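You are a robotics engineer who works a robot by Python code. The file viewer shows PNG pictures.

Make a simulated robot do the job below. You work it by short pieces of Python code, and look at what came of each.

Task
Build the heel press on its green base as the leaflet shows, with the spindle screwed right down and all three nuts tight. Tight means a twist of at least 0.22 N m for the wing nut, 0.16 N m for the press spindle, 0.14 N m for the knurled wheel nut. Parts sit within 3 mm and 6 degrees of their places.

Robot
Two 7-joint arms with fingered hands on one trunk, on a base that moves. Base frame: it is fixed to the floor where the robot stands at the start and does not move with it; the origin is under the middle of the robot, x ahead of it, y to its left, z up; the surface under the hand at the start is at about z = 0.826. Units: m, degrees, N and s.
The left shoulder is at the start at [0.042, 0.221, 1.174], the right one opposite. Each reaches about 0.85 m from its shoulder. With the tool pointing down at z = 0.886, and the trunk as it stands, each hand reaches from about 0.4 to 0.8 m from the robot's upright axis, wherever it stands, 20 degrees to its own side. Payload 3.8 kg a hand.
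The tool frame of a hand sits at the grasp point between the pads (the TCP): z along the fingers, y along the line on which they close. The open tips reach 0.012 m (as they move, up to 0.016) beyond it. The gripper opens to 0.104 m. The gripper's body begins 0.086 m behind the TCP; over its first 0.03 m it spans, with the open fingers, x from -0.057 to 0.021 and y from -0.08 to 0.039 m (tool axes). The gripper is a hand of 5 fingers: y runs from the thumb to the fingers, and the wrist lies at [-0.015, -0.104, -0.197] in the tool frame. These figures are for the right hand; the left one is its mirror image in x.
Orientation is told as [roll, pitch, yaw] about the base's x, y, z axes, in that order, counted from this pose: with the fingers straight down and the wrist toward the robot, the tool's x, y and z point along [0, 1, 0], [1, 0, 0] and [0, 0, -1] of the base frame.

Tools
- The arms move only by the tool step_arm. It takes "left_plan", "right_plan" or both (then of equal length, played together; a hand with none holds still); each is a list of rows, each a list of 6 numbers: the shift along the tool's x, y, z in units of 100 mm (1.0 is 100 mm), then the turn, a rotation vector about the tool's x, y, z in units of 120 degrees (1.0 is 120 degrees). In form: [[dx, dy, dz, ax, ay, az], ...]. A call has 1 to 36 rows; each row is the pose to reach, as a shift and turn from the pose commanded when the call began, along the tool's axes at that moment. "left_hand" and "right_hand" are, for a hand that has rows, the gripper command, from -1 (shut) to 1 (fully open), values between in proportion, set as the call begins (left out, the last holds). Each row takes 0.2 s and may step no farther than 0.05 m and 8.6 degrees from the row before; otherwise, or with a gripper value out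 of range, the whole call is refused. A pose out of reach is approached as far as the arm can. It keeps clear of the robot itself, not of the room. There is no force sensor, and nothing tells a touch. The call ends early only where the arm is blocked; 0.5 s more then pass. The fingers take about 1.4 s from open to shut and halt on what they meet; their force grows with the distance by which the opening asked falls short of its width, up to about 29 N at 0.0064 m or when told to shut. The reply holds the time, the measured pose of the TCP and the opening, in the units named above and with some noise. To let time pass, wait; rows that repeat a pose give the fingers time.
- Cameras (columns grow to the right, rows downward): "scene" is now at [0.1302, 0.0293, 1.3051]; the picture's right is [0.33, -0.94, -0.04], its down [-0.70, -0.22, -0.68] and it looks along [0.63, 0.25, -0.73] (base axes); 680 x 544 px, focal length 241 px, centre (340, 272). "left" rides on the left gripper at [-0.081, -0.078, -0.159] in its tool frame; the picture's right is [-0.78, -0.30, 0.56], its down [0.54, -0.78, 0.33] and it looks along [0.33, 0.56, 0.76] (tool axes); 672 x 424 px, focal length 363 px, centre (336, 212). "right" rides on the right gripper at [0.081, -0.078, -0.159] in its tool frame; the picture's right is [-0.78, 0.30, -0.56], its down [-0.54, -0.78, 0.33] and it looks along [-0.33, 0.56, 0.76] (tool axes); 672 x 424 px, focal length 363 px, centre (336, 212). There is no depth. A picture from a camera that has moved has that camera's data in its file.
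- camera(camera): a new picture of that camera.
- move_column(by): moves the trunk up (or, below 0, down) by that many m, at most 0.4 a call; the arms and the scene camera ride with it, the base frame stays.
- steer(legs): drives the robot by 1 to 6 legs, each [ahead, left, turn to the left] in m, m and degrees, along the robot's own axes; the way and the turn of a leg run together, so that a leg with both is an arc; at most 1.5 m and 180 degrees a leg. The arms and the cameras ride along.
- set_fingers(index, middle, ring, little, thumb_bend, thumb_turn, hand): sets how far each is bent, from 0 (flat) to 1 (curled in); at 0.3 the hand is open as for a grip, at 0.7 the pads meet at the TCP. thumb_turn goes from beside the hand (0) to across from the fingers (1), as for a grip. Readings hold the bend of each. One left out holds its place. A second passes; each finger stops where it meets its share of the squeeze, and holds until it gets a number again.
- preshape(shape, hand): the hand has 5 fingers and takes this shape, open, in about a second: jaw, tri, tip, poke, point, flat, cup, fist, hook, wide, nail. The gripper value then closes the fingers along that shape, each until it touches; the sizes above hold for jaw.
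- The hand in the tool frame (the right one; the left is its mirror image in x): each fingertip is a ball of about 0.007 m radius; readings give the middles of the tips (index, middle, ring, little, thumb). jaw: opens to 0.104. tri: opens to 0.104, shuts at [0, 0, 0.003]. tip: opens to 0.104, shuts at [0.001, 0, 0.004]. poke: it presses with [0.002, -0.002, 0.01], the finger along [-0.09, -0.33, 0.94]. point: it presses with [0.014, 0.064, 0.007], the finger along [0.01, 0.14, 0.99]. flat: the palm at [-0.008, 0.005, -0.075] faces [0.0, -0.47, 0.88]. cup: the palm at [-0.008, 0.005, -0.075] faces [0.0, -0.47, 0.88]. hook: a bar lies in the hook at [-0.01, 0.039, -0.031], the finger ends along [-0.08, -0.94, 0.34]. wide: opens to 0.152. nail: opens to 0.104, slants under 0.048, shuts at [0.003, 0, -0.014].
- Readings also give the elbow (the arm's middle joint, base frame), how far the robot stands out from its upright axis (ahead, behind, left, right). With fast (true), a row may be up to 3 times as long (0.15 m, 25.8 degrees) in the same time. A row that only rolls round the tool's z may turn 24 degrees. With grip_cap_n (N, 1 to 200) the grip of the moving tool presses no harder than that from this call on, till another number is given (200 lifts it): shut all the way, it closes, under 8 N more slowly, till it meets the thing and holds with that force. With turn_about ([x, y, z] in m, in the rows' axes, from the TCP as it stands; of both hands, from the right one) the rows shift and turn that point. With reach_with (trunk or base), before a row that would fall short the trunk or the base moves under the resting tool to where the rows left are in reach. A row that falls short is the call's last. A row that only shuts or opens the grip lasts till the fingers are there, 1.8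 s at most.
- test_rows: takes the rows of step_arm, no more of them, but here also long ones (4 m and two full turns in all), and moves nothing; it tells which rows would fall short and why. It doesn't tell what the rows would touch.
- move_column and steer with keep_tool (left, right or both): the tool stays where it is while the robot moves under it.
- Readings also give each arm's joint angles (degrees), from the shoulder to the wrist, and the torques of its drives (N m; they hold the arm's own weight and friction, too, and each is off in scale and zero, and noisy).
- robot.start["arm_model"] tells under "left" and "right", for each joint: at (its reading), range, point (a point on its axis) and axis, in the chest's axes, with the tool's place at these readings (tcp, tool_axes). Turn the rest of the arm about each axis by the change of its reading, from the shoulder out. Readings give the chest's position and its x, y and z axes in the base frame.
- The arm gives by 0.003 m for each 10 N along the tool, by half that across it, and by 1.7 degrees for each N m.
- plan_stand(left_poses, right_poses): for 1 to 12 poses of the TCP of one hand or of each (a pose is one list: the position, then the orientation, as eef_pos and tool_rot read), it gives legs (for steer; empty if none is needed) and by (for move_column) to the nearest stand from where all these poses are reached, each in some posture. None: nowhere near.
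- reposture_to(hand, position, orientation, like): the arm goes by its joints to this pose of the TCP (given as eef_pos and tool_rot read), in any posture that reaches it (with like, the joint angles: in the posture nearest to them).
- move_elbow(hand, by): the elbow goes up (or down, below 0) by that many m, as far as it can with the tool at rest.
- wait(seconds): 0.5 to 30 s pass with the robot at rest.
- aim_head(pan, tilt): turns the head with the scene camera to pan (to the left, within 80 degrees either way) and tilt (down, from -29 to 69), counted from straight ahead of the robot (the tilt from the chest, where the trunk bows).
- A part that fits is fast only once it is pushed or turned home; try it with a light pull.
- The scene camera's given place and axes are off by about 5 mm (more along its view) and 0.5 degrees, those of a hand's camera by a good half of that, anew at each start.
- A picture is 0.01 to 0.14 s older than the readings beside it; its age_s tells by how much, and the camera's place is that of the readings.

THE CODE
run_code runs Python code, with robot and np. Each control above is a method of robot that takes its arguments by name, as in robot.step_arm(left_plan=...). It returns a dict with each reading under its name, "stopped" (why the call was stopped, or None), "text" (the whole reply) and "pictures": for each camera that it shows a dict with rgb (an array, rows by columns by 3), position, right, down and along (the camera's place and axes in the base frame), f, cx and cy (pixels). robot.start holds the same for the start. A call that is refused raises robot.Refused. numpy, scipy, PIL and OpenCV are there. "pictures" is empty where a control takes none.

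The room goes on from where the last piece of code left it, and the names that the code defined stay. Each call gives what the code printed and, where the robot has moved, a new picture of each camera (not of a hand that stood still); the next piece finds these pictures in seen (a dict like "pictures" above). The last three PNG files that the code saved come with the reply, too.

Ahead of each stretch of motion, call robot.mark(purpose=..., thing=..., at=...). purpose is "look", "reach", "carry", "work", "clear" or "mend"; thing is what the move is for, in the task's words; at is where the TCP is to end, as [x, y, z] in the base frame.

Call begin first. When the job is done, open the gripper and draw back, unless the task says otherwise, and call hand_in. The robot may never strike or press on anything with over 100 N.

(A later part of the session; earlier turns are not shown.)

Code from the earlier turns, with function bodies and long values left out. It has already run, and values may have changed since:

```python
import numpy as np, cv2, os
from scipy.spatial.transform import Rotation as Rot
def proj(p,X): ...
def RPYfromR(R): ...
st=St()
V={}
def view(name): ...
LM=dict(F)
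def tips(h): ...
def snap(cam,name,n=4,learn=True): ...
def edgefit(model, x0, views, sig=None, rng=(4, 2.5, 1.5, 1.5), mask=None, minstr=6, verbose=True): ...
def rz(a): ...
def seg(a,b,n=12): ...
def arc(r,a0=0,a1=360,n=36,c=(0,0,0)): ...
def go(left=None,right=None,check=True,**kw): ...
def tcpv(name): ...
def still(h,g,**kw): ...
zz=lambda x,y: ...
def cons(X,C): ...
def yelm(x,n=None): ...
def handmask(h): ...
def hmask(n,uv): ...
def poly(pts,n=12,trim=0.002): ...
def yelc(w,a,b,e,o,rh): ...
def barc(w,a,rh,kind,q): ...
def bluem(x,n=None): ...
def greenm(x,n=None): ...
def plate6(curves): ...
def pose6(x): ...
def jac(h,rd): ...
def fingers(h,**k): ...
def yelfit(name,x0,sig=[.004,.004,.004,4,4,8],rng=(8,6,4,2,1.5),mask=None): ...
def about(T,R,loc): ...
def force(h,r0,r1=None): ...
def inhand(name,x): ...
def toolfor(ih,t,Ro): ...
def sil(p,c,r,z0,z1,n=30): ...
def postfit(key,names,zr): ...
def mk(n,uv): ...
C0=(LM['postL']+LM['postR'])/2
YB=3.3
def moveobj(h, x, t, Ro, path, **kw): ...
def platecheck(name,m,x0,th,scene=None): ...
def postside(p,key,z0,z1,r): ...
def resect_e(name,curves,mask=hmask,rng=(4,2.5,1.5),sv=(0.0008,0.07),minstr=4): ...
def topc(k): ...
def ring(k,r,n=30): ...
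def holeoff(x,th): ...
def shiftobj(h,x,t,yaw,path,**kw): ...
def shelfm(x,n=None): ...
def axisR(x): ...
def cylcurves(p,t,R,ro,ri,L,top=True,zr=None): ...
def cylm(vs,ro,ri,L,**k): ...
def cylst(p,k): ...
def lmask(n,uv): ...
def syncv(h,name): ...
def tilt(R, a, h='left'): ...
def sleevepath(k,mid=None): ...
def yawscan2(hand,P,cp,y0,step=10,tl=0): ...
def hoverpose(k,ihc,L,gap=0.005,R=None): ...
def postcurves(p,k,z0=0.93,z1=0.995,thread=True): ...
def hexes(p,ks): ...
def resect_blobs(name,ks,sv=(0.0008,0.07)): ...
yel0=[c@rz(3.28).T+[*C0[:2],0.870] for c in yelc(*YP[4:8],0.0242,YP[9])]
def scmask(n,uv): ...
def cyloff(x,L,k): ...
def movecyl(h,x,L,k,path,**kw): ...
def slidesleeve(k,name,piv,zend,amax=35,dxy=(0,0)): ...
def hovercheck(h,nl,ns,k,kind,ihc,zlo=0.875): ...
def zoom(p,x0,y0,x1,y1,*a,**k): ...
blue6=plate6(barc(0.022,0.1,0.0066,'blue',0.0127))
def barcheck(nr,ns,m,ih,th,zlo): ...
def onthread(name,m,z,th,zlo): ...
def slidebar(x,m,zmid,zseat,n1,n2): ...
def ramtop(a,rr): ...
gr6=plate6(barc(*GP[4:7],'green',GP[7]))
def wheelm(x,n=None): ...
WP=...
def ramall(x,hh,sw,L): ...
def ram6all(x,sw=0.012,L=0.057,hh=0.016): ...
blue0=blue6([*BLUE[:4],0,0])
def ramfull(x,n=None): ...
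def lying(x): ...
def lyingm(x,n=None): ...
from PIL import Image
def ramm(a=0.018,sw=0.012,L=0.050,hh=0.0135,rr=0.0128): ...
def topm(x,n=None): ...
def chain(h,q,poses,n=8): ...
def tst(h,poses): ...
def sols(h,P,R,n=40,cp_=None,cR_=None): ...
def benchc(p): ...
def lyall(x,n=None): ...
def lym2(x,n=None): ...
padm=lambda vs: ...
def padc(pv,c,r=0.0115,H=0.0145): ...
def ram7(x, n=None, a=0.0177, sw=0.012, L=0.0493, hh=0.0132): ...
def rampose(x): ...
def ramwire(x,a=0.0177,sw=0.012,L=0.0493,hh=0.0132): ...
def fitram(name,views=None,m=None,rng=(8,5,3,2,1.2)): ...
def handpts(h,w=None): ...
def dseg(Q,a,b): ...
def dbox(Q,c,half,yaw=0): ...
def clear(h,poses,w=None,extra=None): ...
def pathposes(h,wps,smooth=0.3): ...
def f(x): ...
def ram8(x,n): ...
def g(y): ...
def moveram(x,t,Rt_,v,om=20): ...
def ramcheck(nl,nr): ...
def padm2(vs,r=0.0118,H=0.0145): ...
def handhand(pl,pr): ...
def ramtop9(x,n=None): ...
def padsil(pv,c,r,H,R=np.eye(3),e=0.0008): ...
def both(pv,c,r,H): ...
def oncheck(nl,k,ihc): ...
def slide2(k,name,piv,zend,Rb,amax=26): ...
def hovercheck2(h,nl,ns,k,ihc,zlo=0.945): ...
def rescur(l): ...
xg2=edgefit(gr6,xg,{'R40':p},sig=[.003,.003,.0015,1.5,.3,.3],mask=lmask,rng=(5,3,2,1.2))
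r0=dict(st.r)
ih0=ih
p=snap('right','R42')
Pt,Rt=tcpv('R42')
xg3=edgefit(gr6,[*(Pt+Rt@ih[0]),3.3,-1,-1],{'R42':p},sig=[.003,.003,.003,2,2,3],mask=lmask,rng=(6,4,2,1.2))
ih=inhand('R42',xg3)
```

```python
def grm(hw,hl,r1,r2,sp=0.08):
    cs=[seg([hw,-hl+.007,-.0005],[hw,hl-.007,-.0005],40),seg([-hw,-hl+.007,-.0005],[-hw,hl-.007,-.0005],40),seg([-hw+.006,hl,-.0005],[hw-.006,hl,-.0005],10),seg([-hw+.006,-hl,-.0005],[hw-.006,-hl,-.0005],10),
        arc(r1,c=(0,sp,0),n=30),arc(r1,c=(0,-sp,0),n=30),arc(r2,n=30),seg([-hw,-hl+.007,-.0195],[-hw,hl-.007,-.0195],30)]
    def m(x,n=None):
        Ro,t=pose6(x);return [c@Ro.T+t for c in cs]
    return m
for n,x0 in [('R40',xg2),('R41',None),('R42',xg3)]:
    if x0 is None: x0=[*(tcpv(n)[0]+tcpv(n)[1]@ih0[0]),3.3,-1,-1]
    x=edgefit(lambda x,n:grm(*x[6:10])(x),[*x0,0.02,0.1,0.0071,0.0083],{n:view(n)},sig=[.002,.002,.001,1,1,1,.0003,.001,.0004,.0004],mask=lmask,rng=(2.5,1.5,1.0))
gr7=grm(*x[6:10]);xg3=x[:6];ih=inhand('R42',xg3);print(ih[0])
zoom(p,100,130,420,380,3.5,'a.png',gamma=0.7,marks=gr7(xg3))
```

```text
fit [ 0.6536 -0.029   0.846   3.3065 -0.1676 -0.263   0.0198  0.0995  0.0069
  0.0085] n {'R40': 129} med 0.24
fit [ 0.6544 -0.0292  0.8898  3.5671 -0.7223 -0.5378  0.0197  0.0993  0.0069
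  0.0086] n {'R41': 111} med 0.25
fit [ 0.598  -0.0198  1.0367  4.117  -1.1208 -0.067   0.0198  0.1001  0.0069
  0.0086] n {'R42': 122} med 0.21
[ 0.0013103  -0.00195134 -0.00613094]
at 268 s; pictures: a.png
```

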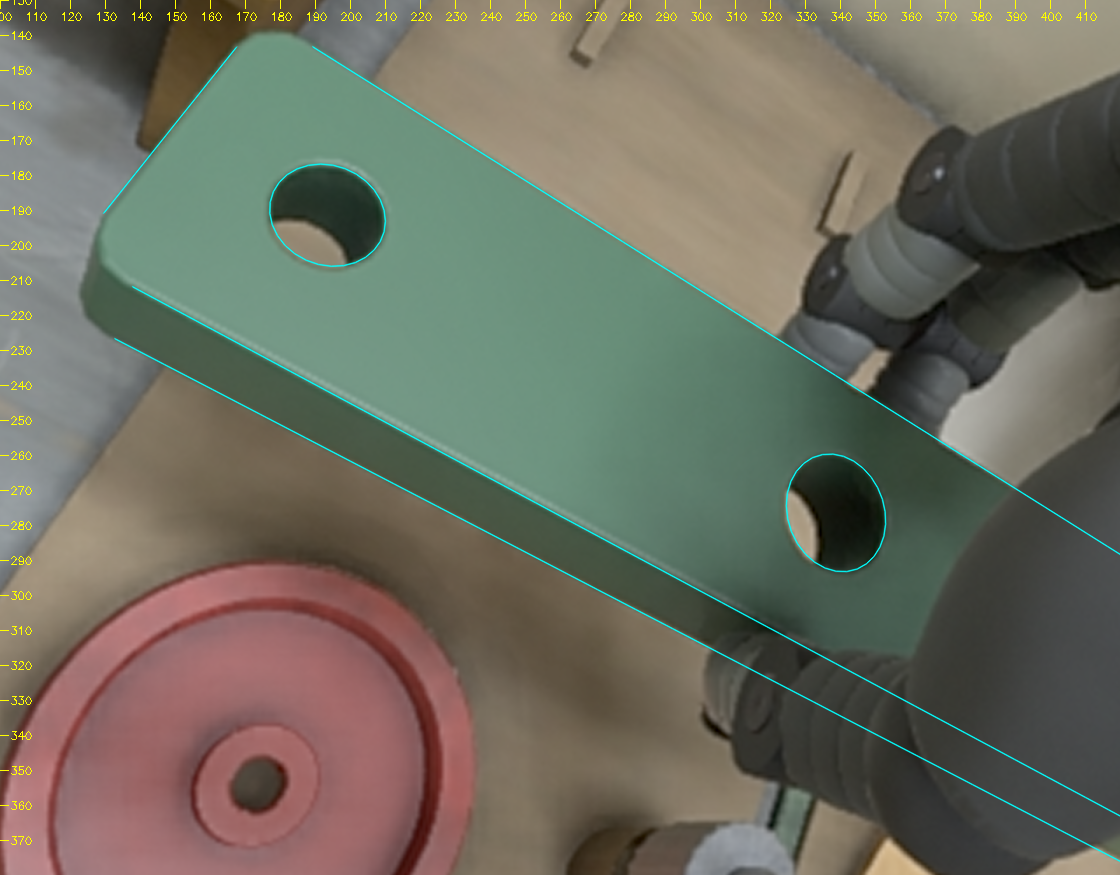

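```python
Ph,Rh=toolfor(ih,[*C0[:2],1.031+0.02+0.007],rz(3.28));print(Ph,RPYfromR(Rh))
wr=[([0.585,-0.005,1.062],Rh,0.07),([0.53,0.14,1.066],None,0.14),(Ph+[0.002,-0.012,0.008],None,0.09),(Ph,None,0.04)]
pr=pathposes('right',wr,0.5);handhand([st.cmd['left']]*len(pr),pr)
r=go(right=wr,smooth=0.5);tips('right')
BL=lambda k:np.array([*LM[k][:2],0.9863])
def slv(p,k): return sil(p,LM[k],0.0108,0.945,0.984)
def greencheck(nr,nl,ns,ih,zr=0.997,tops=False):
    p=snap('right',nr);l=snap('left',nl);s=snap('scene',ns,6)
    Pt,Rt=tcpv(nr);x0=np.array([*(Pt+Rt@ih[0]),YB,0,0]);Ro,t=pose6(x0)
    def occ(n,uv):
        box=np.array([[i*0.021,j*0.101,k] for i in(1,-1) for j in(1,-1) for k in(0.001,-0.021)])@Ro.T+t
        hull=cv2.convexHull(proj(view(n),box).astype(np.float32));return lmask(n,uv)&np.array([cv2.pointPolygonTest(hull,(float(a),float(b)),True)<-3 for a,b in uv])
    p=resect_e(nr,slv(p,'postL')+sil(p,LM['postL'],0.006,0.988,zr,6)+blue0[:4]+yel0[:8]+[ring('washer1',0.013),ring('washer2',0.013)],mask=occ,sv=(0.003,0.4),rng=(6,4,2.5,1.5))
    l=resect_e(nl,slv(l,'postL')+sil(l,LM['postL'],0.006,0.988,zr,6)+blue0[:4]+yel0[:8]+[ring('washer1',0.013),ring('washer2',0.013)],mask=occ,sv=(0.003,0.3),rng=(6,4,2.5,1.5))
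    s=resect_e(ns,slv(s,'postL')+slv(s,'postR')+yel0[:8]+wheelm(WP),mask=occ,rng=(2,1.5,1))
    Pt,Rt=tcpv(nr);st.Ptrue['right']=Pt
    x=edgefit(gr7,[*(Pt+Rt@ih[0]),YB,0,0],{nr:p},sig=[.003,.003,.002,3,2,3],mask=lmask,rng=(5,3,2,1.2));holeoff(x,0.02)
    def m(x,n):
        c=gr7(x)
        if V[n]['cam']=='left':
            Ro,t=pose6(x);c=c[:7]+[seg([-0.014,0.1,-.0195],[0.014,0.1,-.0195],10)@Ro.T+t]
        return c
    x=edgefit(m,x,{nr:p,nl:l,ns:s},sig=[.003,.003,.002,3,2,3],mask=lmask,rng=(2.5,1.5,1.2));holeoff(x,0.02)
    zoom(p,60,60,480,424,2.6,'a.png',gamma=0.7,marks=gr7(x)+[topc('postL')]+slv(p,'postL')+blue0[:4]+yel0[:8])
    a=zoom(s,305,240,445,340,6,gamma=0.7,marks=gr7(x)+slv(s,'postL')+slv(s,'postR'));b=zoom(l,260,0,410,150,4,gamma=0.7,marks=m(x,nl)+slv(l,'postL')+[topc('postL')])
    Image.fromarray(np.hstack([a,b])).save('b.png');return x
xg4=greencheck('R43','L53','S20',ih)
```

```text
[0.51525951 0.19248048 1.05183455] [1.15543497 0.27642039 2.41841439]
hand-hand [288. 287. 285. 276. 258. 234. 210. 187. 166. 148. 133. 122. 113. 109.
 107.]
t=272.2 stopped=None
 right pos [0.5157 0.1931 1.0506] rot [1.0, 0.4, 2.7] w 0.0289 err(mm) [ 0.4  0.6 -1.2] (deg) [-0.2  0.1  0.3]
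   q [75.6, 5.7, -83.1, 93.0, 37.8, -98.5, 93.2] tq [29.03, -1.98, 16.35, 4.28, -1.81, 0.22, 0.19] elbow [0.4405, -0.1526, 1.2209]
 TEXT: ["right joints allow a turn about the tool's z of: [80.0, -170.0]"]
right tri w 0.0289 bend [0.57, 0.58, 1.0, 1.0, 0.56, 1.0] tips [[0.0075, 0.023, 0.0045], [-0.0088, 0.0234, 0.0039], [-0.0253, -0.0033, -0.0654], [-0.037, -0.0046, -0.0704], [0.0005, -0.0254, 0.0033]]
resect R43 [0.74 0.73 3.48] [ 0.08 -0.27  0.12]
resect L53 [ 0.69 -3.47  0.59] [-0.14 -0.15 -0.09]
resect S20 [-0.08 -0.61  0.45] [-0.    0.07  0.22]
fit [ 0.5146  0.1916  1.0558  1.9793 -0.1268  0.5794] n {'R43': 116} med 0.20
postL [ 2.9 -1.9  5.1]
postR [-0.6 -2.2  5.1]
fit [ 0.5142  0.1917  1.0577  1.8788 -1.0111  0.6461] n {'R43': 109, 'L53': 70, 'S20': 197} med 0.45
postL [ 2.5 -2.1  5.8]
postR [-1.2 -2.5  8.3]
at 272 s; pictures: scene, right, a.png, b.png
```

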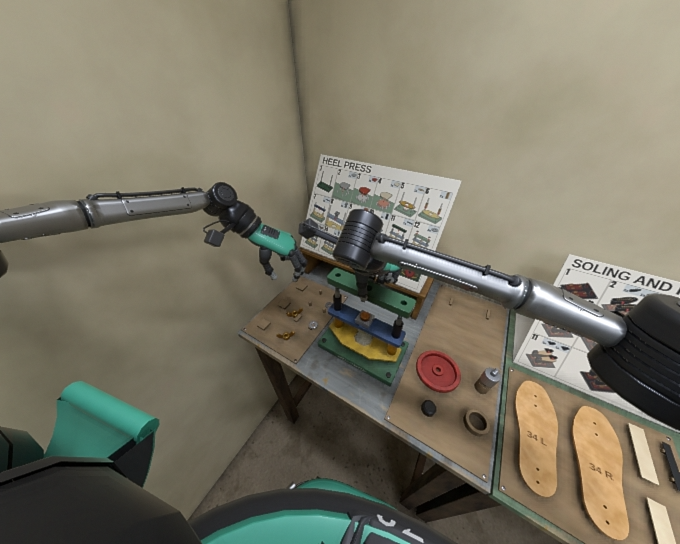

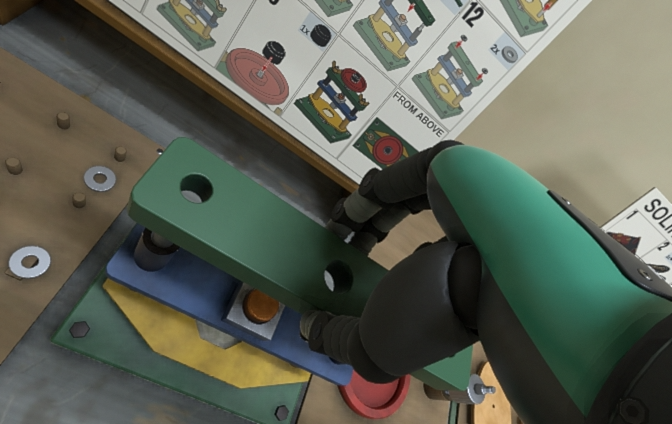

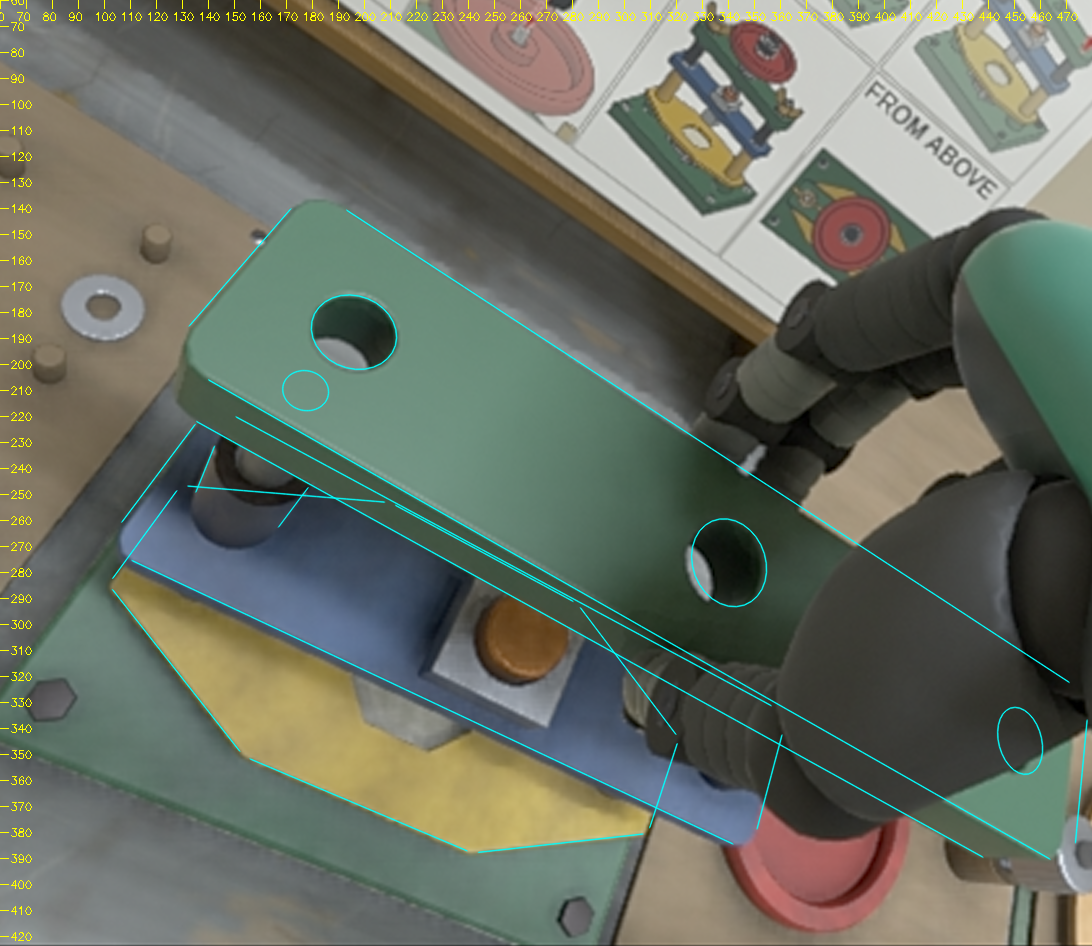

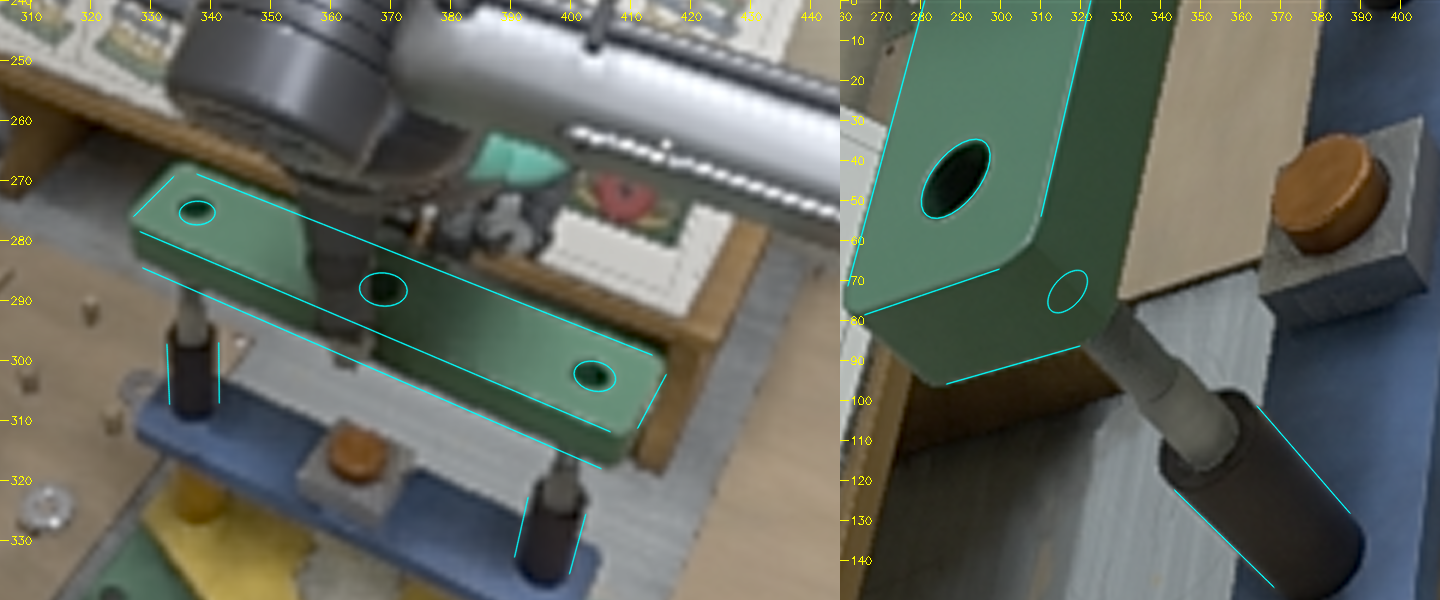

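```python
xx=xg4.copy();xx[4]=-0.7;xx[5]=0.4;r0=dict(st.r)
r=moveobj('right',xx,C0,rz(3.28),[(1.0545,0.008),(1.047,0.012),(1.036,0.02)]);print(force('right',r0));tips('right')
ih=inhand('R43',xg4)
xg5=greencheck('R44','L54','S21',ih,zr=0.997)
```

```text
t=274.4 stopped=None
 right pos [0.515  0.1935 1.0435] rot [2.2, -0.7, 3.7] w 0.0295 err(mm) [ 0.6 -1.  13.4] (deg) [ 0.4 -0.5 -0.1]
   q [74.4, 6.3, -83.9, 93.7, 35.7, -96.5, 93.6] tq [11.19, -0.07, 2.61, 1.93, 1.57, 0.23, 0.1] elbow [0.4416, -0.1599, 1.2164]
 TEXT: ["right joints allow a turn about the tool's z of: [80.0, -170.0]"]
[-1.  -3.7 37. ]
right tri w 0.0295 bend [0.58, 0.58, 1.0, 1.0, 0.58, 1.0] tips [[0.0093, 0.0233, 0.0042], [-0.009, 0.0241, 0.0025], [-0.0253, -0.0033, -0.0654], [-0.037, -0.0046, -0.0704], [-0.0006, -0.025, 0.0027]]
resect R44 [3.12 1.32 2.23] [ 0.21 -0.21  0.08]
resect L54 [ 2.24 -2.65 -0.09] [-0.25 -0.2  -0.03]
resect S21 [-0.1  -0.57  0.11] [0.02 0.06 0.25]
fit [ 0.5138  0.1925  1.0495  5.9674  0.3639 -0.5996] n {'R44': 116} med 0.21
postL [-3.1 -1.1 -0.6]
postR [ 4.6 -0.7 -1.9]
fit [ 0.5133  0.1925  1.052   5.8919 -0.789  -0.4132] n {'R44': 103, 'L54': 74, 'S21': 203} med 0.41
postL [-3.5 -1.5  0.3]
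postR [ 3.8 -1.1  2.2]
at 274 s; pictures: scene, right, a.png, b.png
```

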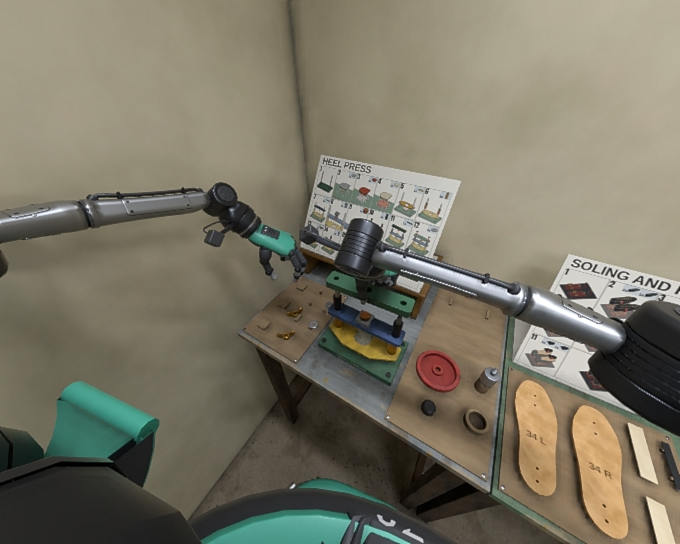

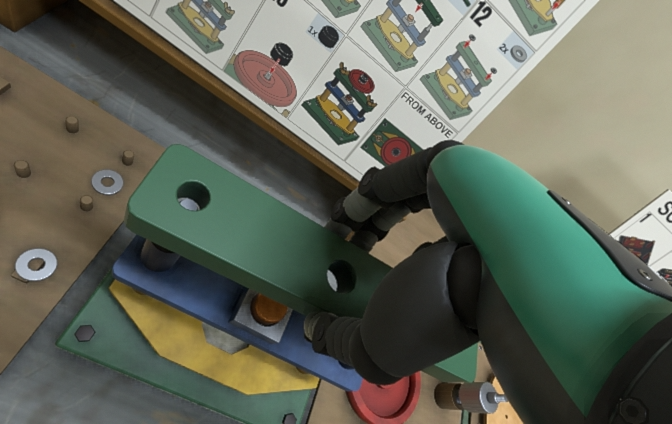

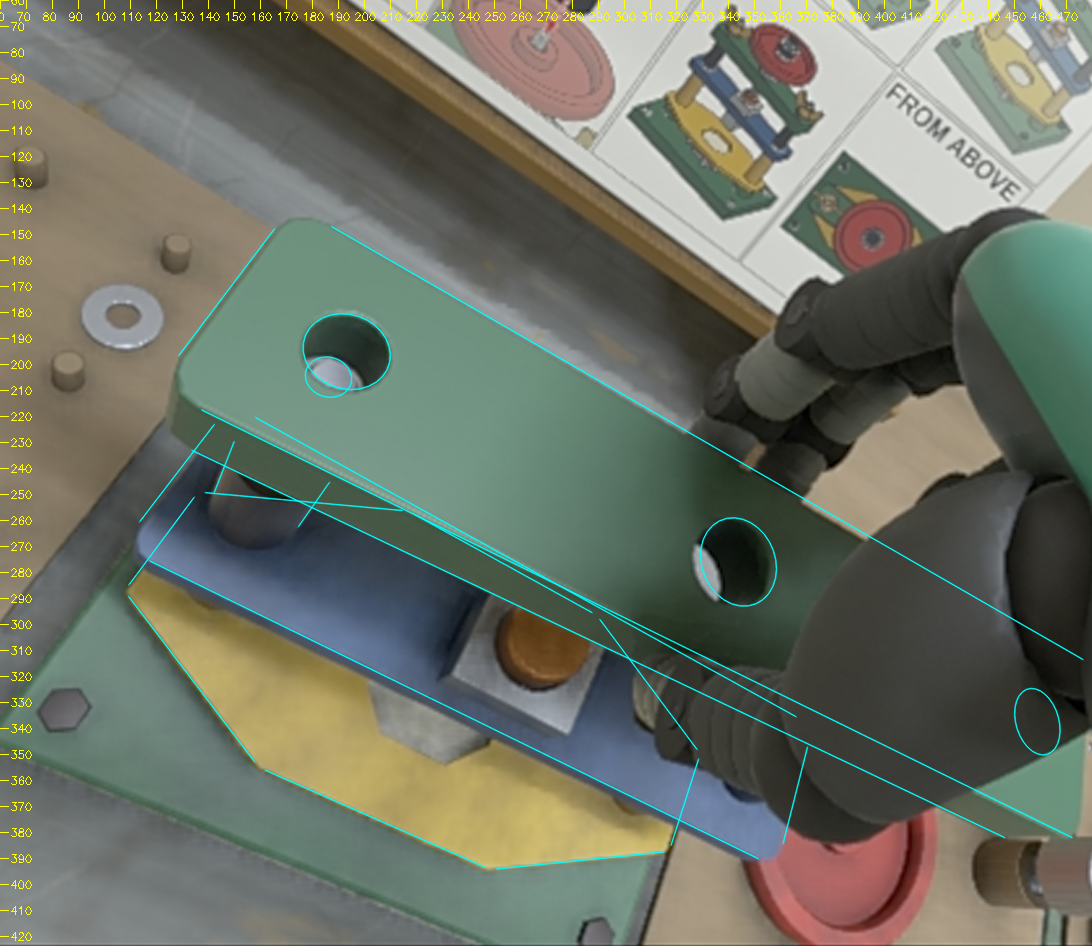

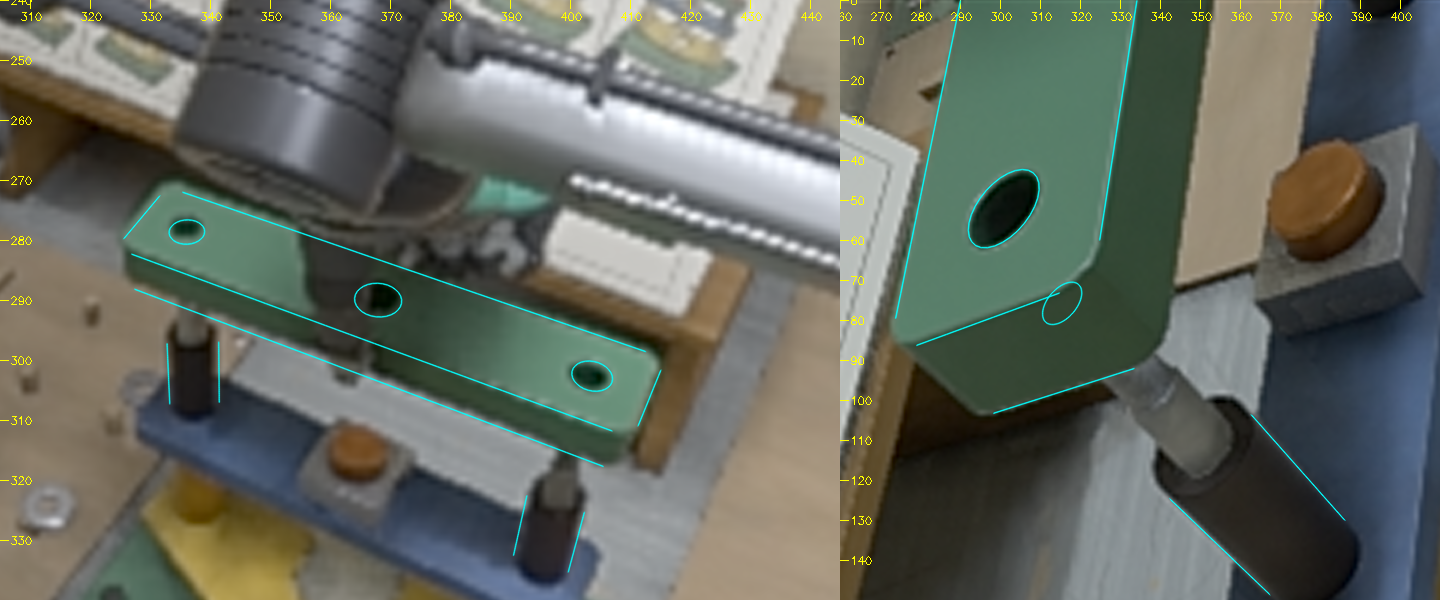

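```python
robot.mark(purpose='mend',thing='green bar',at=[0.5133,0.1936,1.0])
P0,Rc0=st.cmd['right']
r=go(right=[(P0+[0,0,0.0128],None,0.03),(P0+[0,0.0002,0.0128],rz(-2.4)@Rc0,0.01,4)]);print(force('right',r0));tips('right')
ih=inhand('R44',xg5)
xg6=greencheck('R45','L55','S22',ih,zr=0.997)
```

```text
t=276.2 stopped=None
 right pos [0.5136 0.1952 1.043 ] rot [1.8, -0.2, 1.6] w 0.0295 err(mm) [-0.8  0.5  0.1] (deg) [-0.  -0.1  0.2]
   q [74.2, 5.4, -83.5, 93.1, 35.8, -98.5, 95.0] tq [28.7, -1.65, 16.28, 4.42, -1.89, 0.18, 0.22] elbow [0.441, -0.1544, 1.2167]
 TEXT: ["right joints allow a turn about the tool's z of: [70.0, -170.0]"]
[-0.4 -0.   0.2]
right tri w 0.0295 bend [0.57, 0.58, 1.0, 1.0, 0.55, 1.0] tips [[0.0093, 0.0233, 0.0042], [-0.0087, 0.0238, 0.0038], [-0.0253, -0.0033, -0.0654], [-0.037, -0.0046, -0.0704], [0.0008, -0.0257, 0.0027]]
resect R45 [2.22 1.69 1.75] [ 0.09 -0.25  0.16]
resect L55 [ 1.76 -2.05 -2.4 ] [-0.13 -0.29  0.  ]
resect S22 [-0.16 -0.69  0.26] [0.01 0.07 0.25]
fit [ 0.513   0.1932  1.048   2.4751  0.7539 -0.4439] n {'R45': 116} med 0.22
postL [ 0.9  0.  -1.5]
postR [-1.2 -0.2 -3.9]
fit [ 0.5126  0.1933  1.0498  2.3276 -0.3393 -0.4553] n {'R45': 112, 'L55': 72, 'S22': 202} med 0.42
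postL [ 0.8 -0.2 -1.3]
postR [-1.8 -0.5 -0.6]
at 276 s; pictures: scene, a.png, b.png
```

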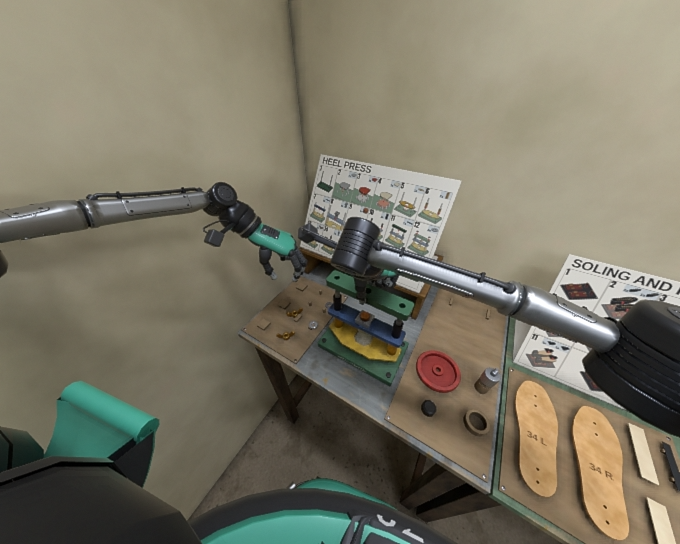

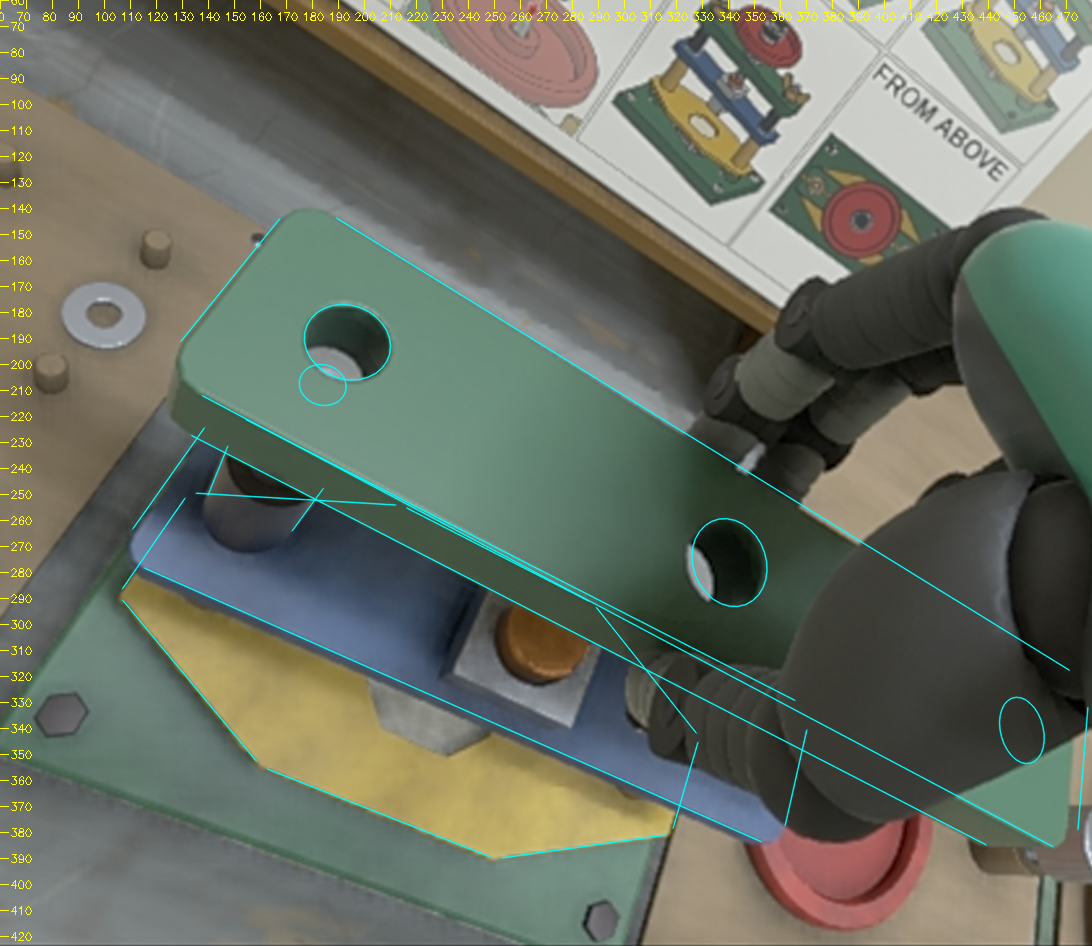

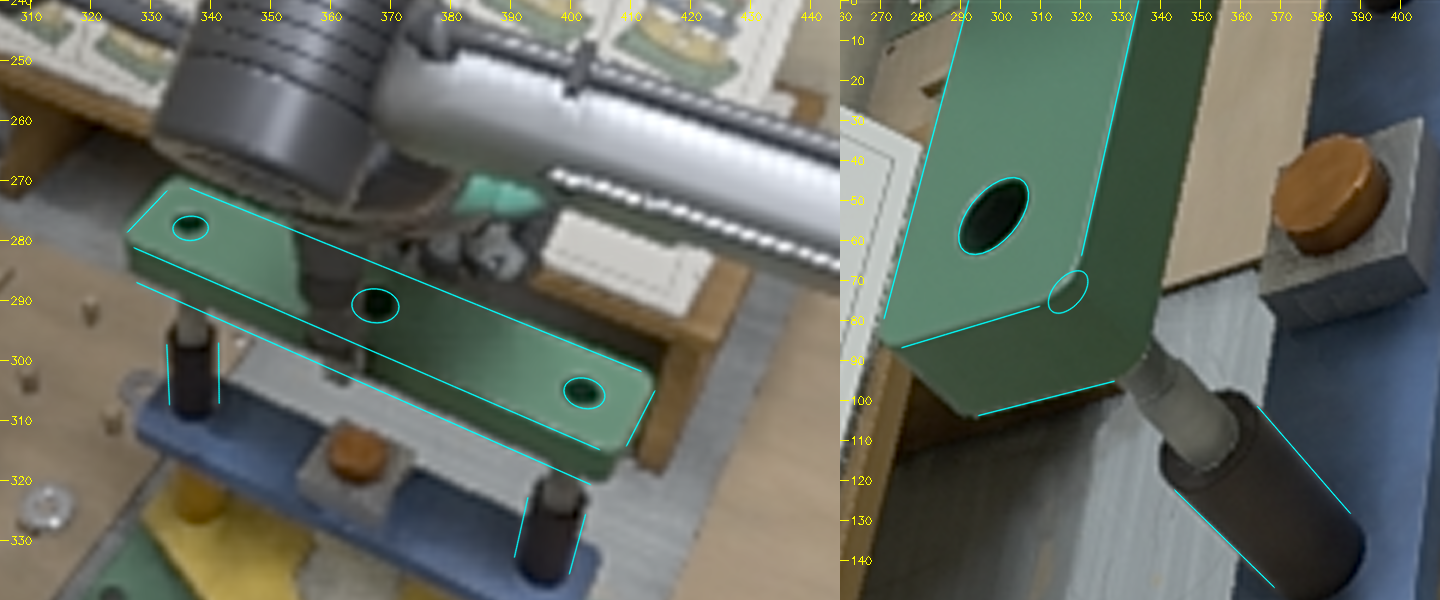

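```python
robot.mark(purpose='carry',thing='green bar',at=[0.5133,0.1936,1.0])
P0,Rc0=st.cmd['right']
r=go(right=[(P0+[0.0003,0.0002,-0.008],rz(0.6)@Rc0,0.015)],quiet=True);F=force('right',r0);print(F)
if F[2]<7:
    r=go(right=[(P0+[0.0003,0.0002,-0.025],None,0.03)]);print(force('right',r0));tips('right')
ih=inhand('R45',xg6)
xg7=greencheck('R46','L56','S23',ih,zr=0.992)
```

```text
[-1.2 -1.2  1.3]
t=278.7 stopped=None
 right pos [0.5147 0.1955 1.0184] rot [1.7, -0.2, 2.2] w 0.0293 err(mm) [0.  0.6 0.5] (deg) [-0.1 -0.1  0.2]
   q [72.5, 5.6, -85.6, 91.9, 34.2, -95.7, 95.4] tq [27.61, -1.7, 15.37, 3.9, -2.03, 0.33, 0.28] elbow [0.4415, -0.157, 1.2082]
 TEXT: ["right joints allow a turn about the tool's z of: [70.0, -170.0]"]
[-2.  -1.4  3. ]
right tri w 0.0293 bend [0.57, 0.58, 1.0, 1.0, 0.55, 1.0] tips [[0.0093, 0.0233, 0.0042], [-0.0089, 0.0235, 0.0036], [-0.0253, -0.0033, -0.0654], [-0.037, -0.0046, -0.0704], [0.0015, -0.0258, 0.0032]]
resect R46 [-0.28 -0.59  0.08] [ 0.07  0.3  -0.21]
resect L56 [ 2.68 -2.38 -3.24] [-0.18 -0.44 -0.03]
resect S23 [-0.38 -0.77 -0.39] [0.02 0.07 0.25]
fit [ 0.5132  0.1955  1.0244  2.5354  0.6156 -0.2446] n {'R46': 118} med 0.18
postL [  1.    2.2 -25.3]
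postR [ -1.    2.  -27.3]
fit [ 0.5133  0.1953  1.0247  3.1815  1.2965 -0.3392] n {'R46': 119, 'L56': 81, 'S23': 189} med 0.46
postL [  0.2   2.3 -24. ]
postR [  0.1   2.1 -27.9]
at 279 s; pictures: scene, right, a.png, b.png
```

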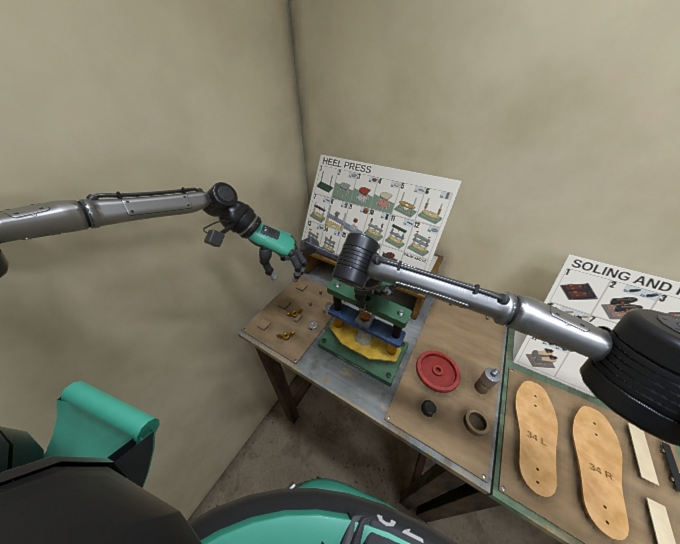

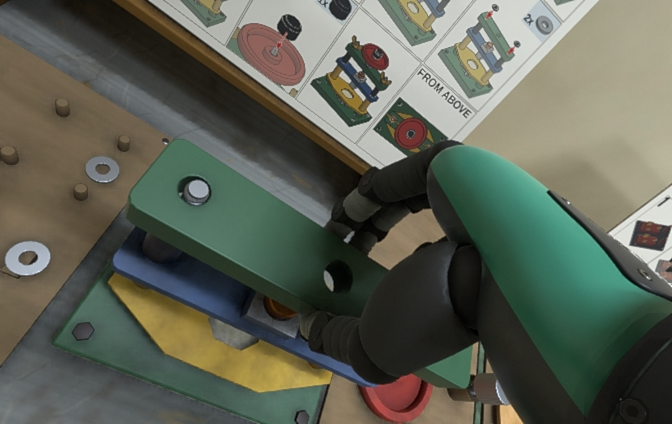

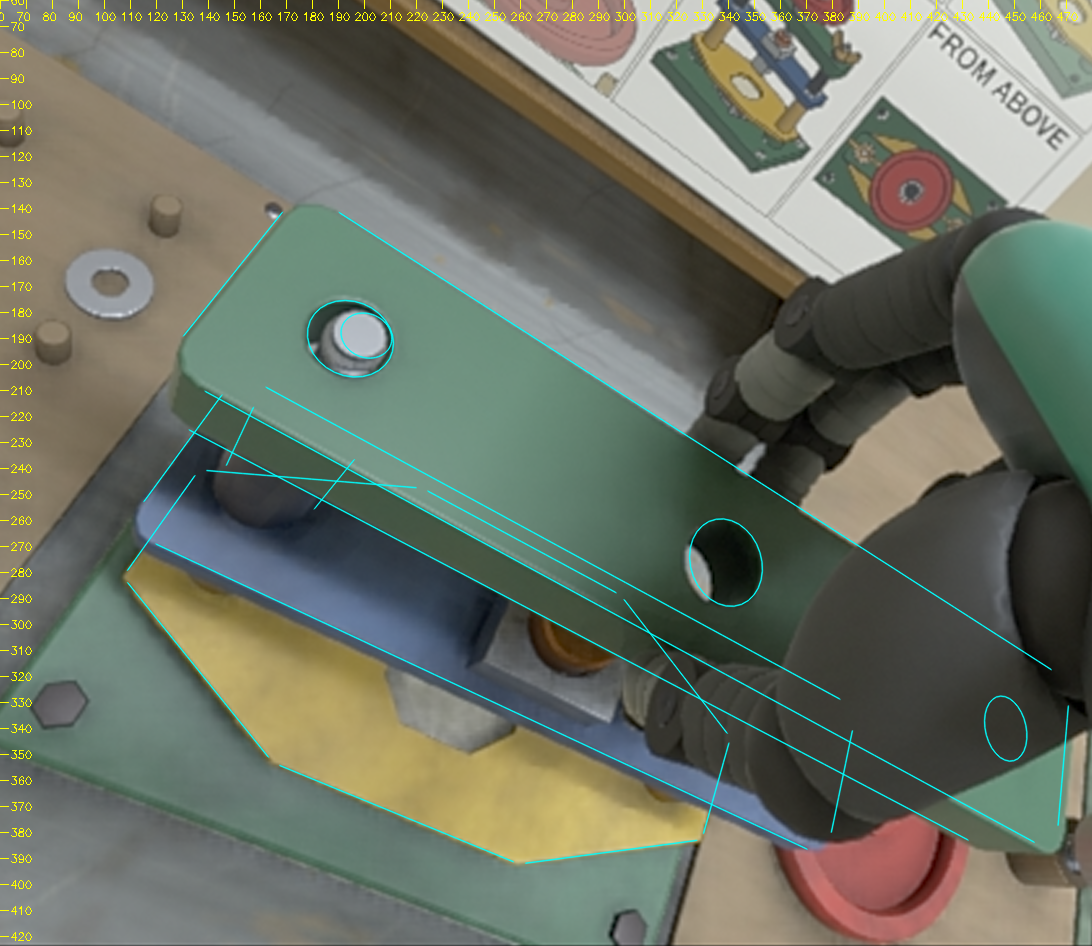

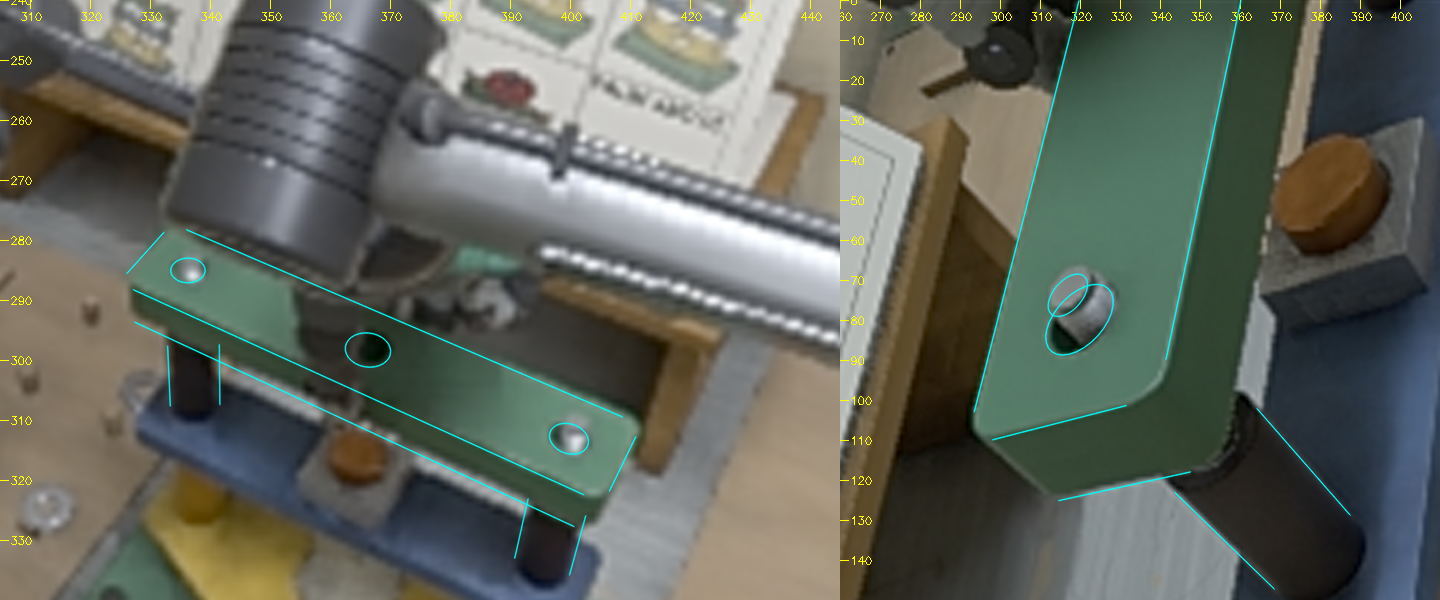

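```python
P0,Rc0=st.cmd['right'];Rn=Rot.from_euler('x',-0.4,degrees=True).as_matrix()@rz(0.2)@Rc0
r=go(right=[(P0+[0,-0.0014,-0.001],Rn,0.008),(P0+[0,-0.0014,-0.009],None,0.018)],quiet=True);F=force('right',r0);print(F)
if F[2]<9:
    r=go(right=[(P0+[0,-0.0014,-0.0215],None,0.022)]);print(force('right',r0));tips('right')
ih=inhand('R46',xg7)
xg8=greencheck('R47','L57','S24',ih,zr=0.989)
```

```text
[-2.  -2.1  3. ]
t=281.0 stopped=None
 right pos [0.515  0.1934 1.0002] rot [1.8, -0.2, 2.1] w 0.0292 err(mm) [ 0.3 -0.1  3.8] (deg) [ 0.4 -0.1 -0.1]
   q [70.8, 5.8, -86.8, 91.2, 32.6, -94.0, 96.0] tq [21.54, -1.86, 11.01, 3.31, -1.07, 0.38, 0.26] elbow [0.4379, -0.1602, 1.1971]
 TEXT: ["right joints allow a turn about the tool's z of: [70.0, -170.0]"]
[-1.8 -2.7 14.1]
right tri w 0.0292 bend [0.57, 0.58, 1.0, 1.0, 0.55, 1.0] tips [[0.0106, 0.0229, 0.0041], [-0.0087, 0.0226, 0.0033], [-0.0253, -0.0033, -0.0654], [-0.037, -0.0046, -0.0704], [-0.0003, -0.0246, 0.003]]
resect R47 [ 0.13 -1.1   1.02] [ 0.22  0.3  -0.12]
resect L57 [ 1.39  0.47 -1.52] [ 0.19 -0.21 -0.1 ]
resect S24 [-0.21 -0.96 -1.04] [0.06 0.09 0.34]
fit [0.513  0.1941 1.0071 3.1957 0.2445 0.2679] n {'R47': 113} med 0.18
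postL [ -0.3   0.7 -43.1]
postR [ -0.4   0.5 -44.1]
fit [ 0.513   0.1942  1.0074  3.197  -0.1506  0.1113] n {'R47': 114, 'L57': 108, 'S24': 193} med 0.31
postL [ -0.2   0.6 -43.3]
postR [ -0.3   0.4 -43.2]
at 281 s; pictures: scene, right, a.png, b.png
```

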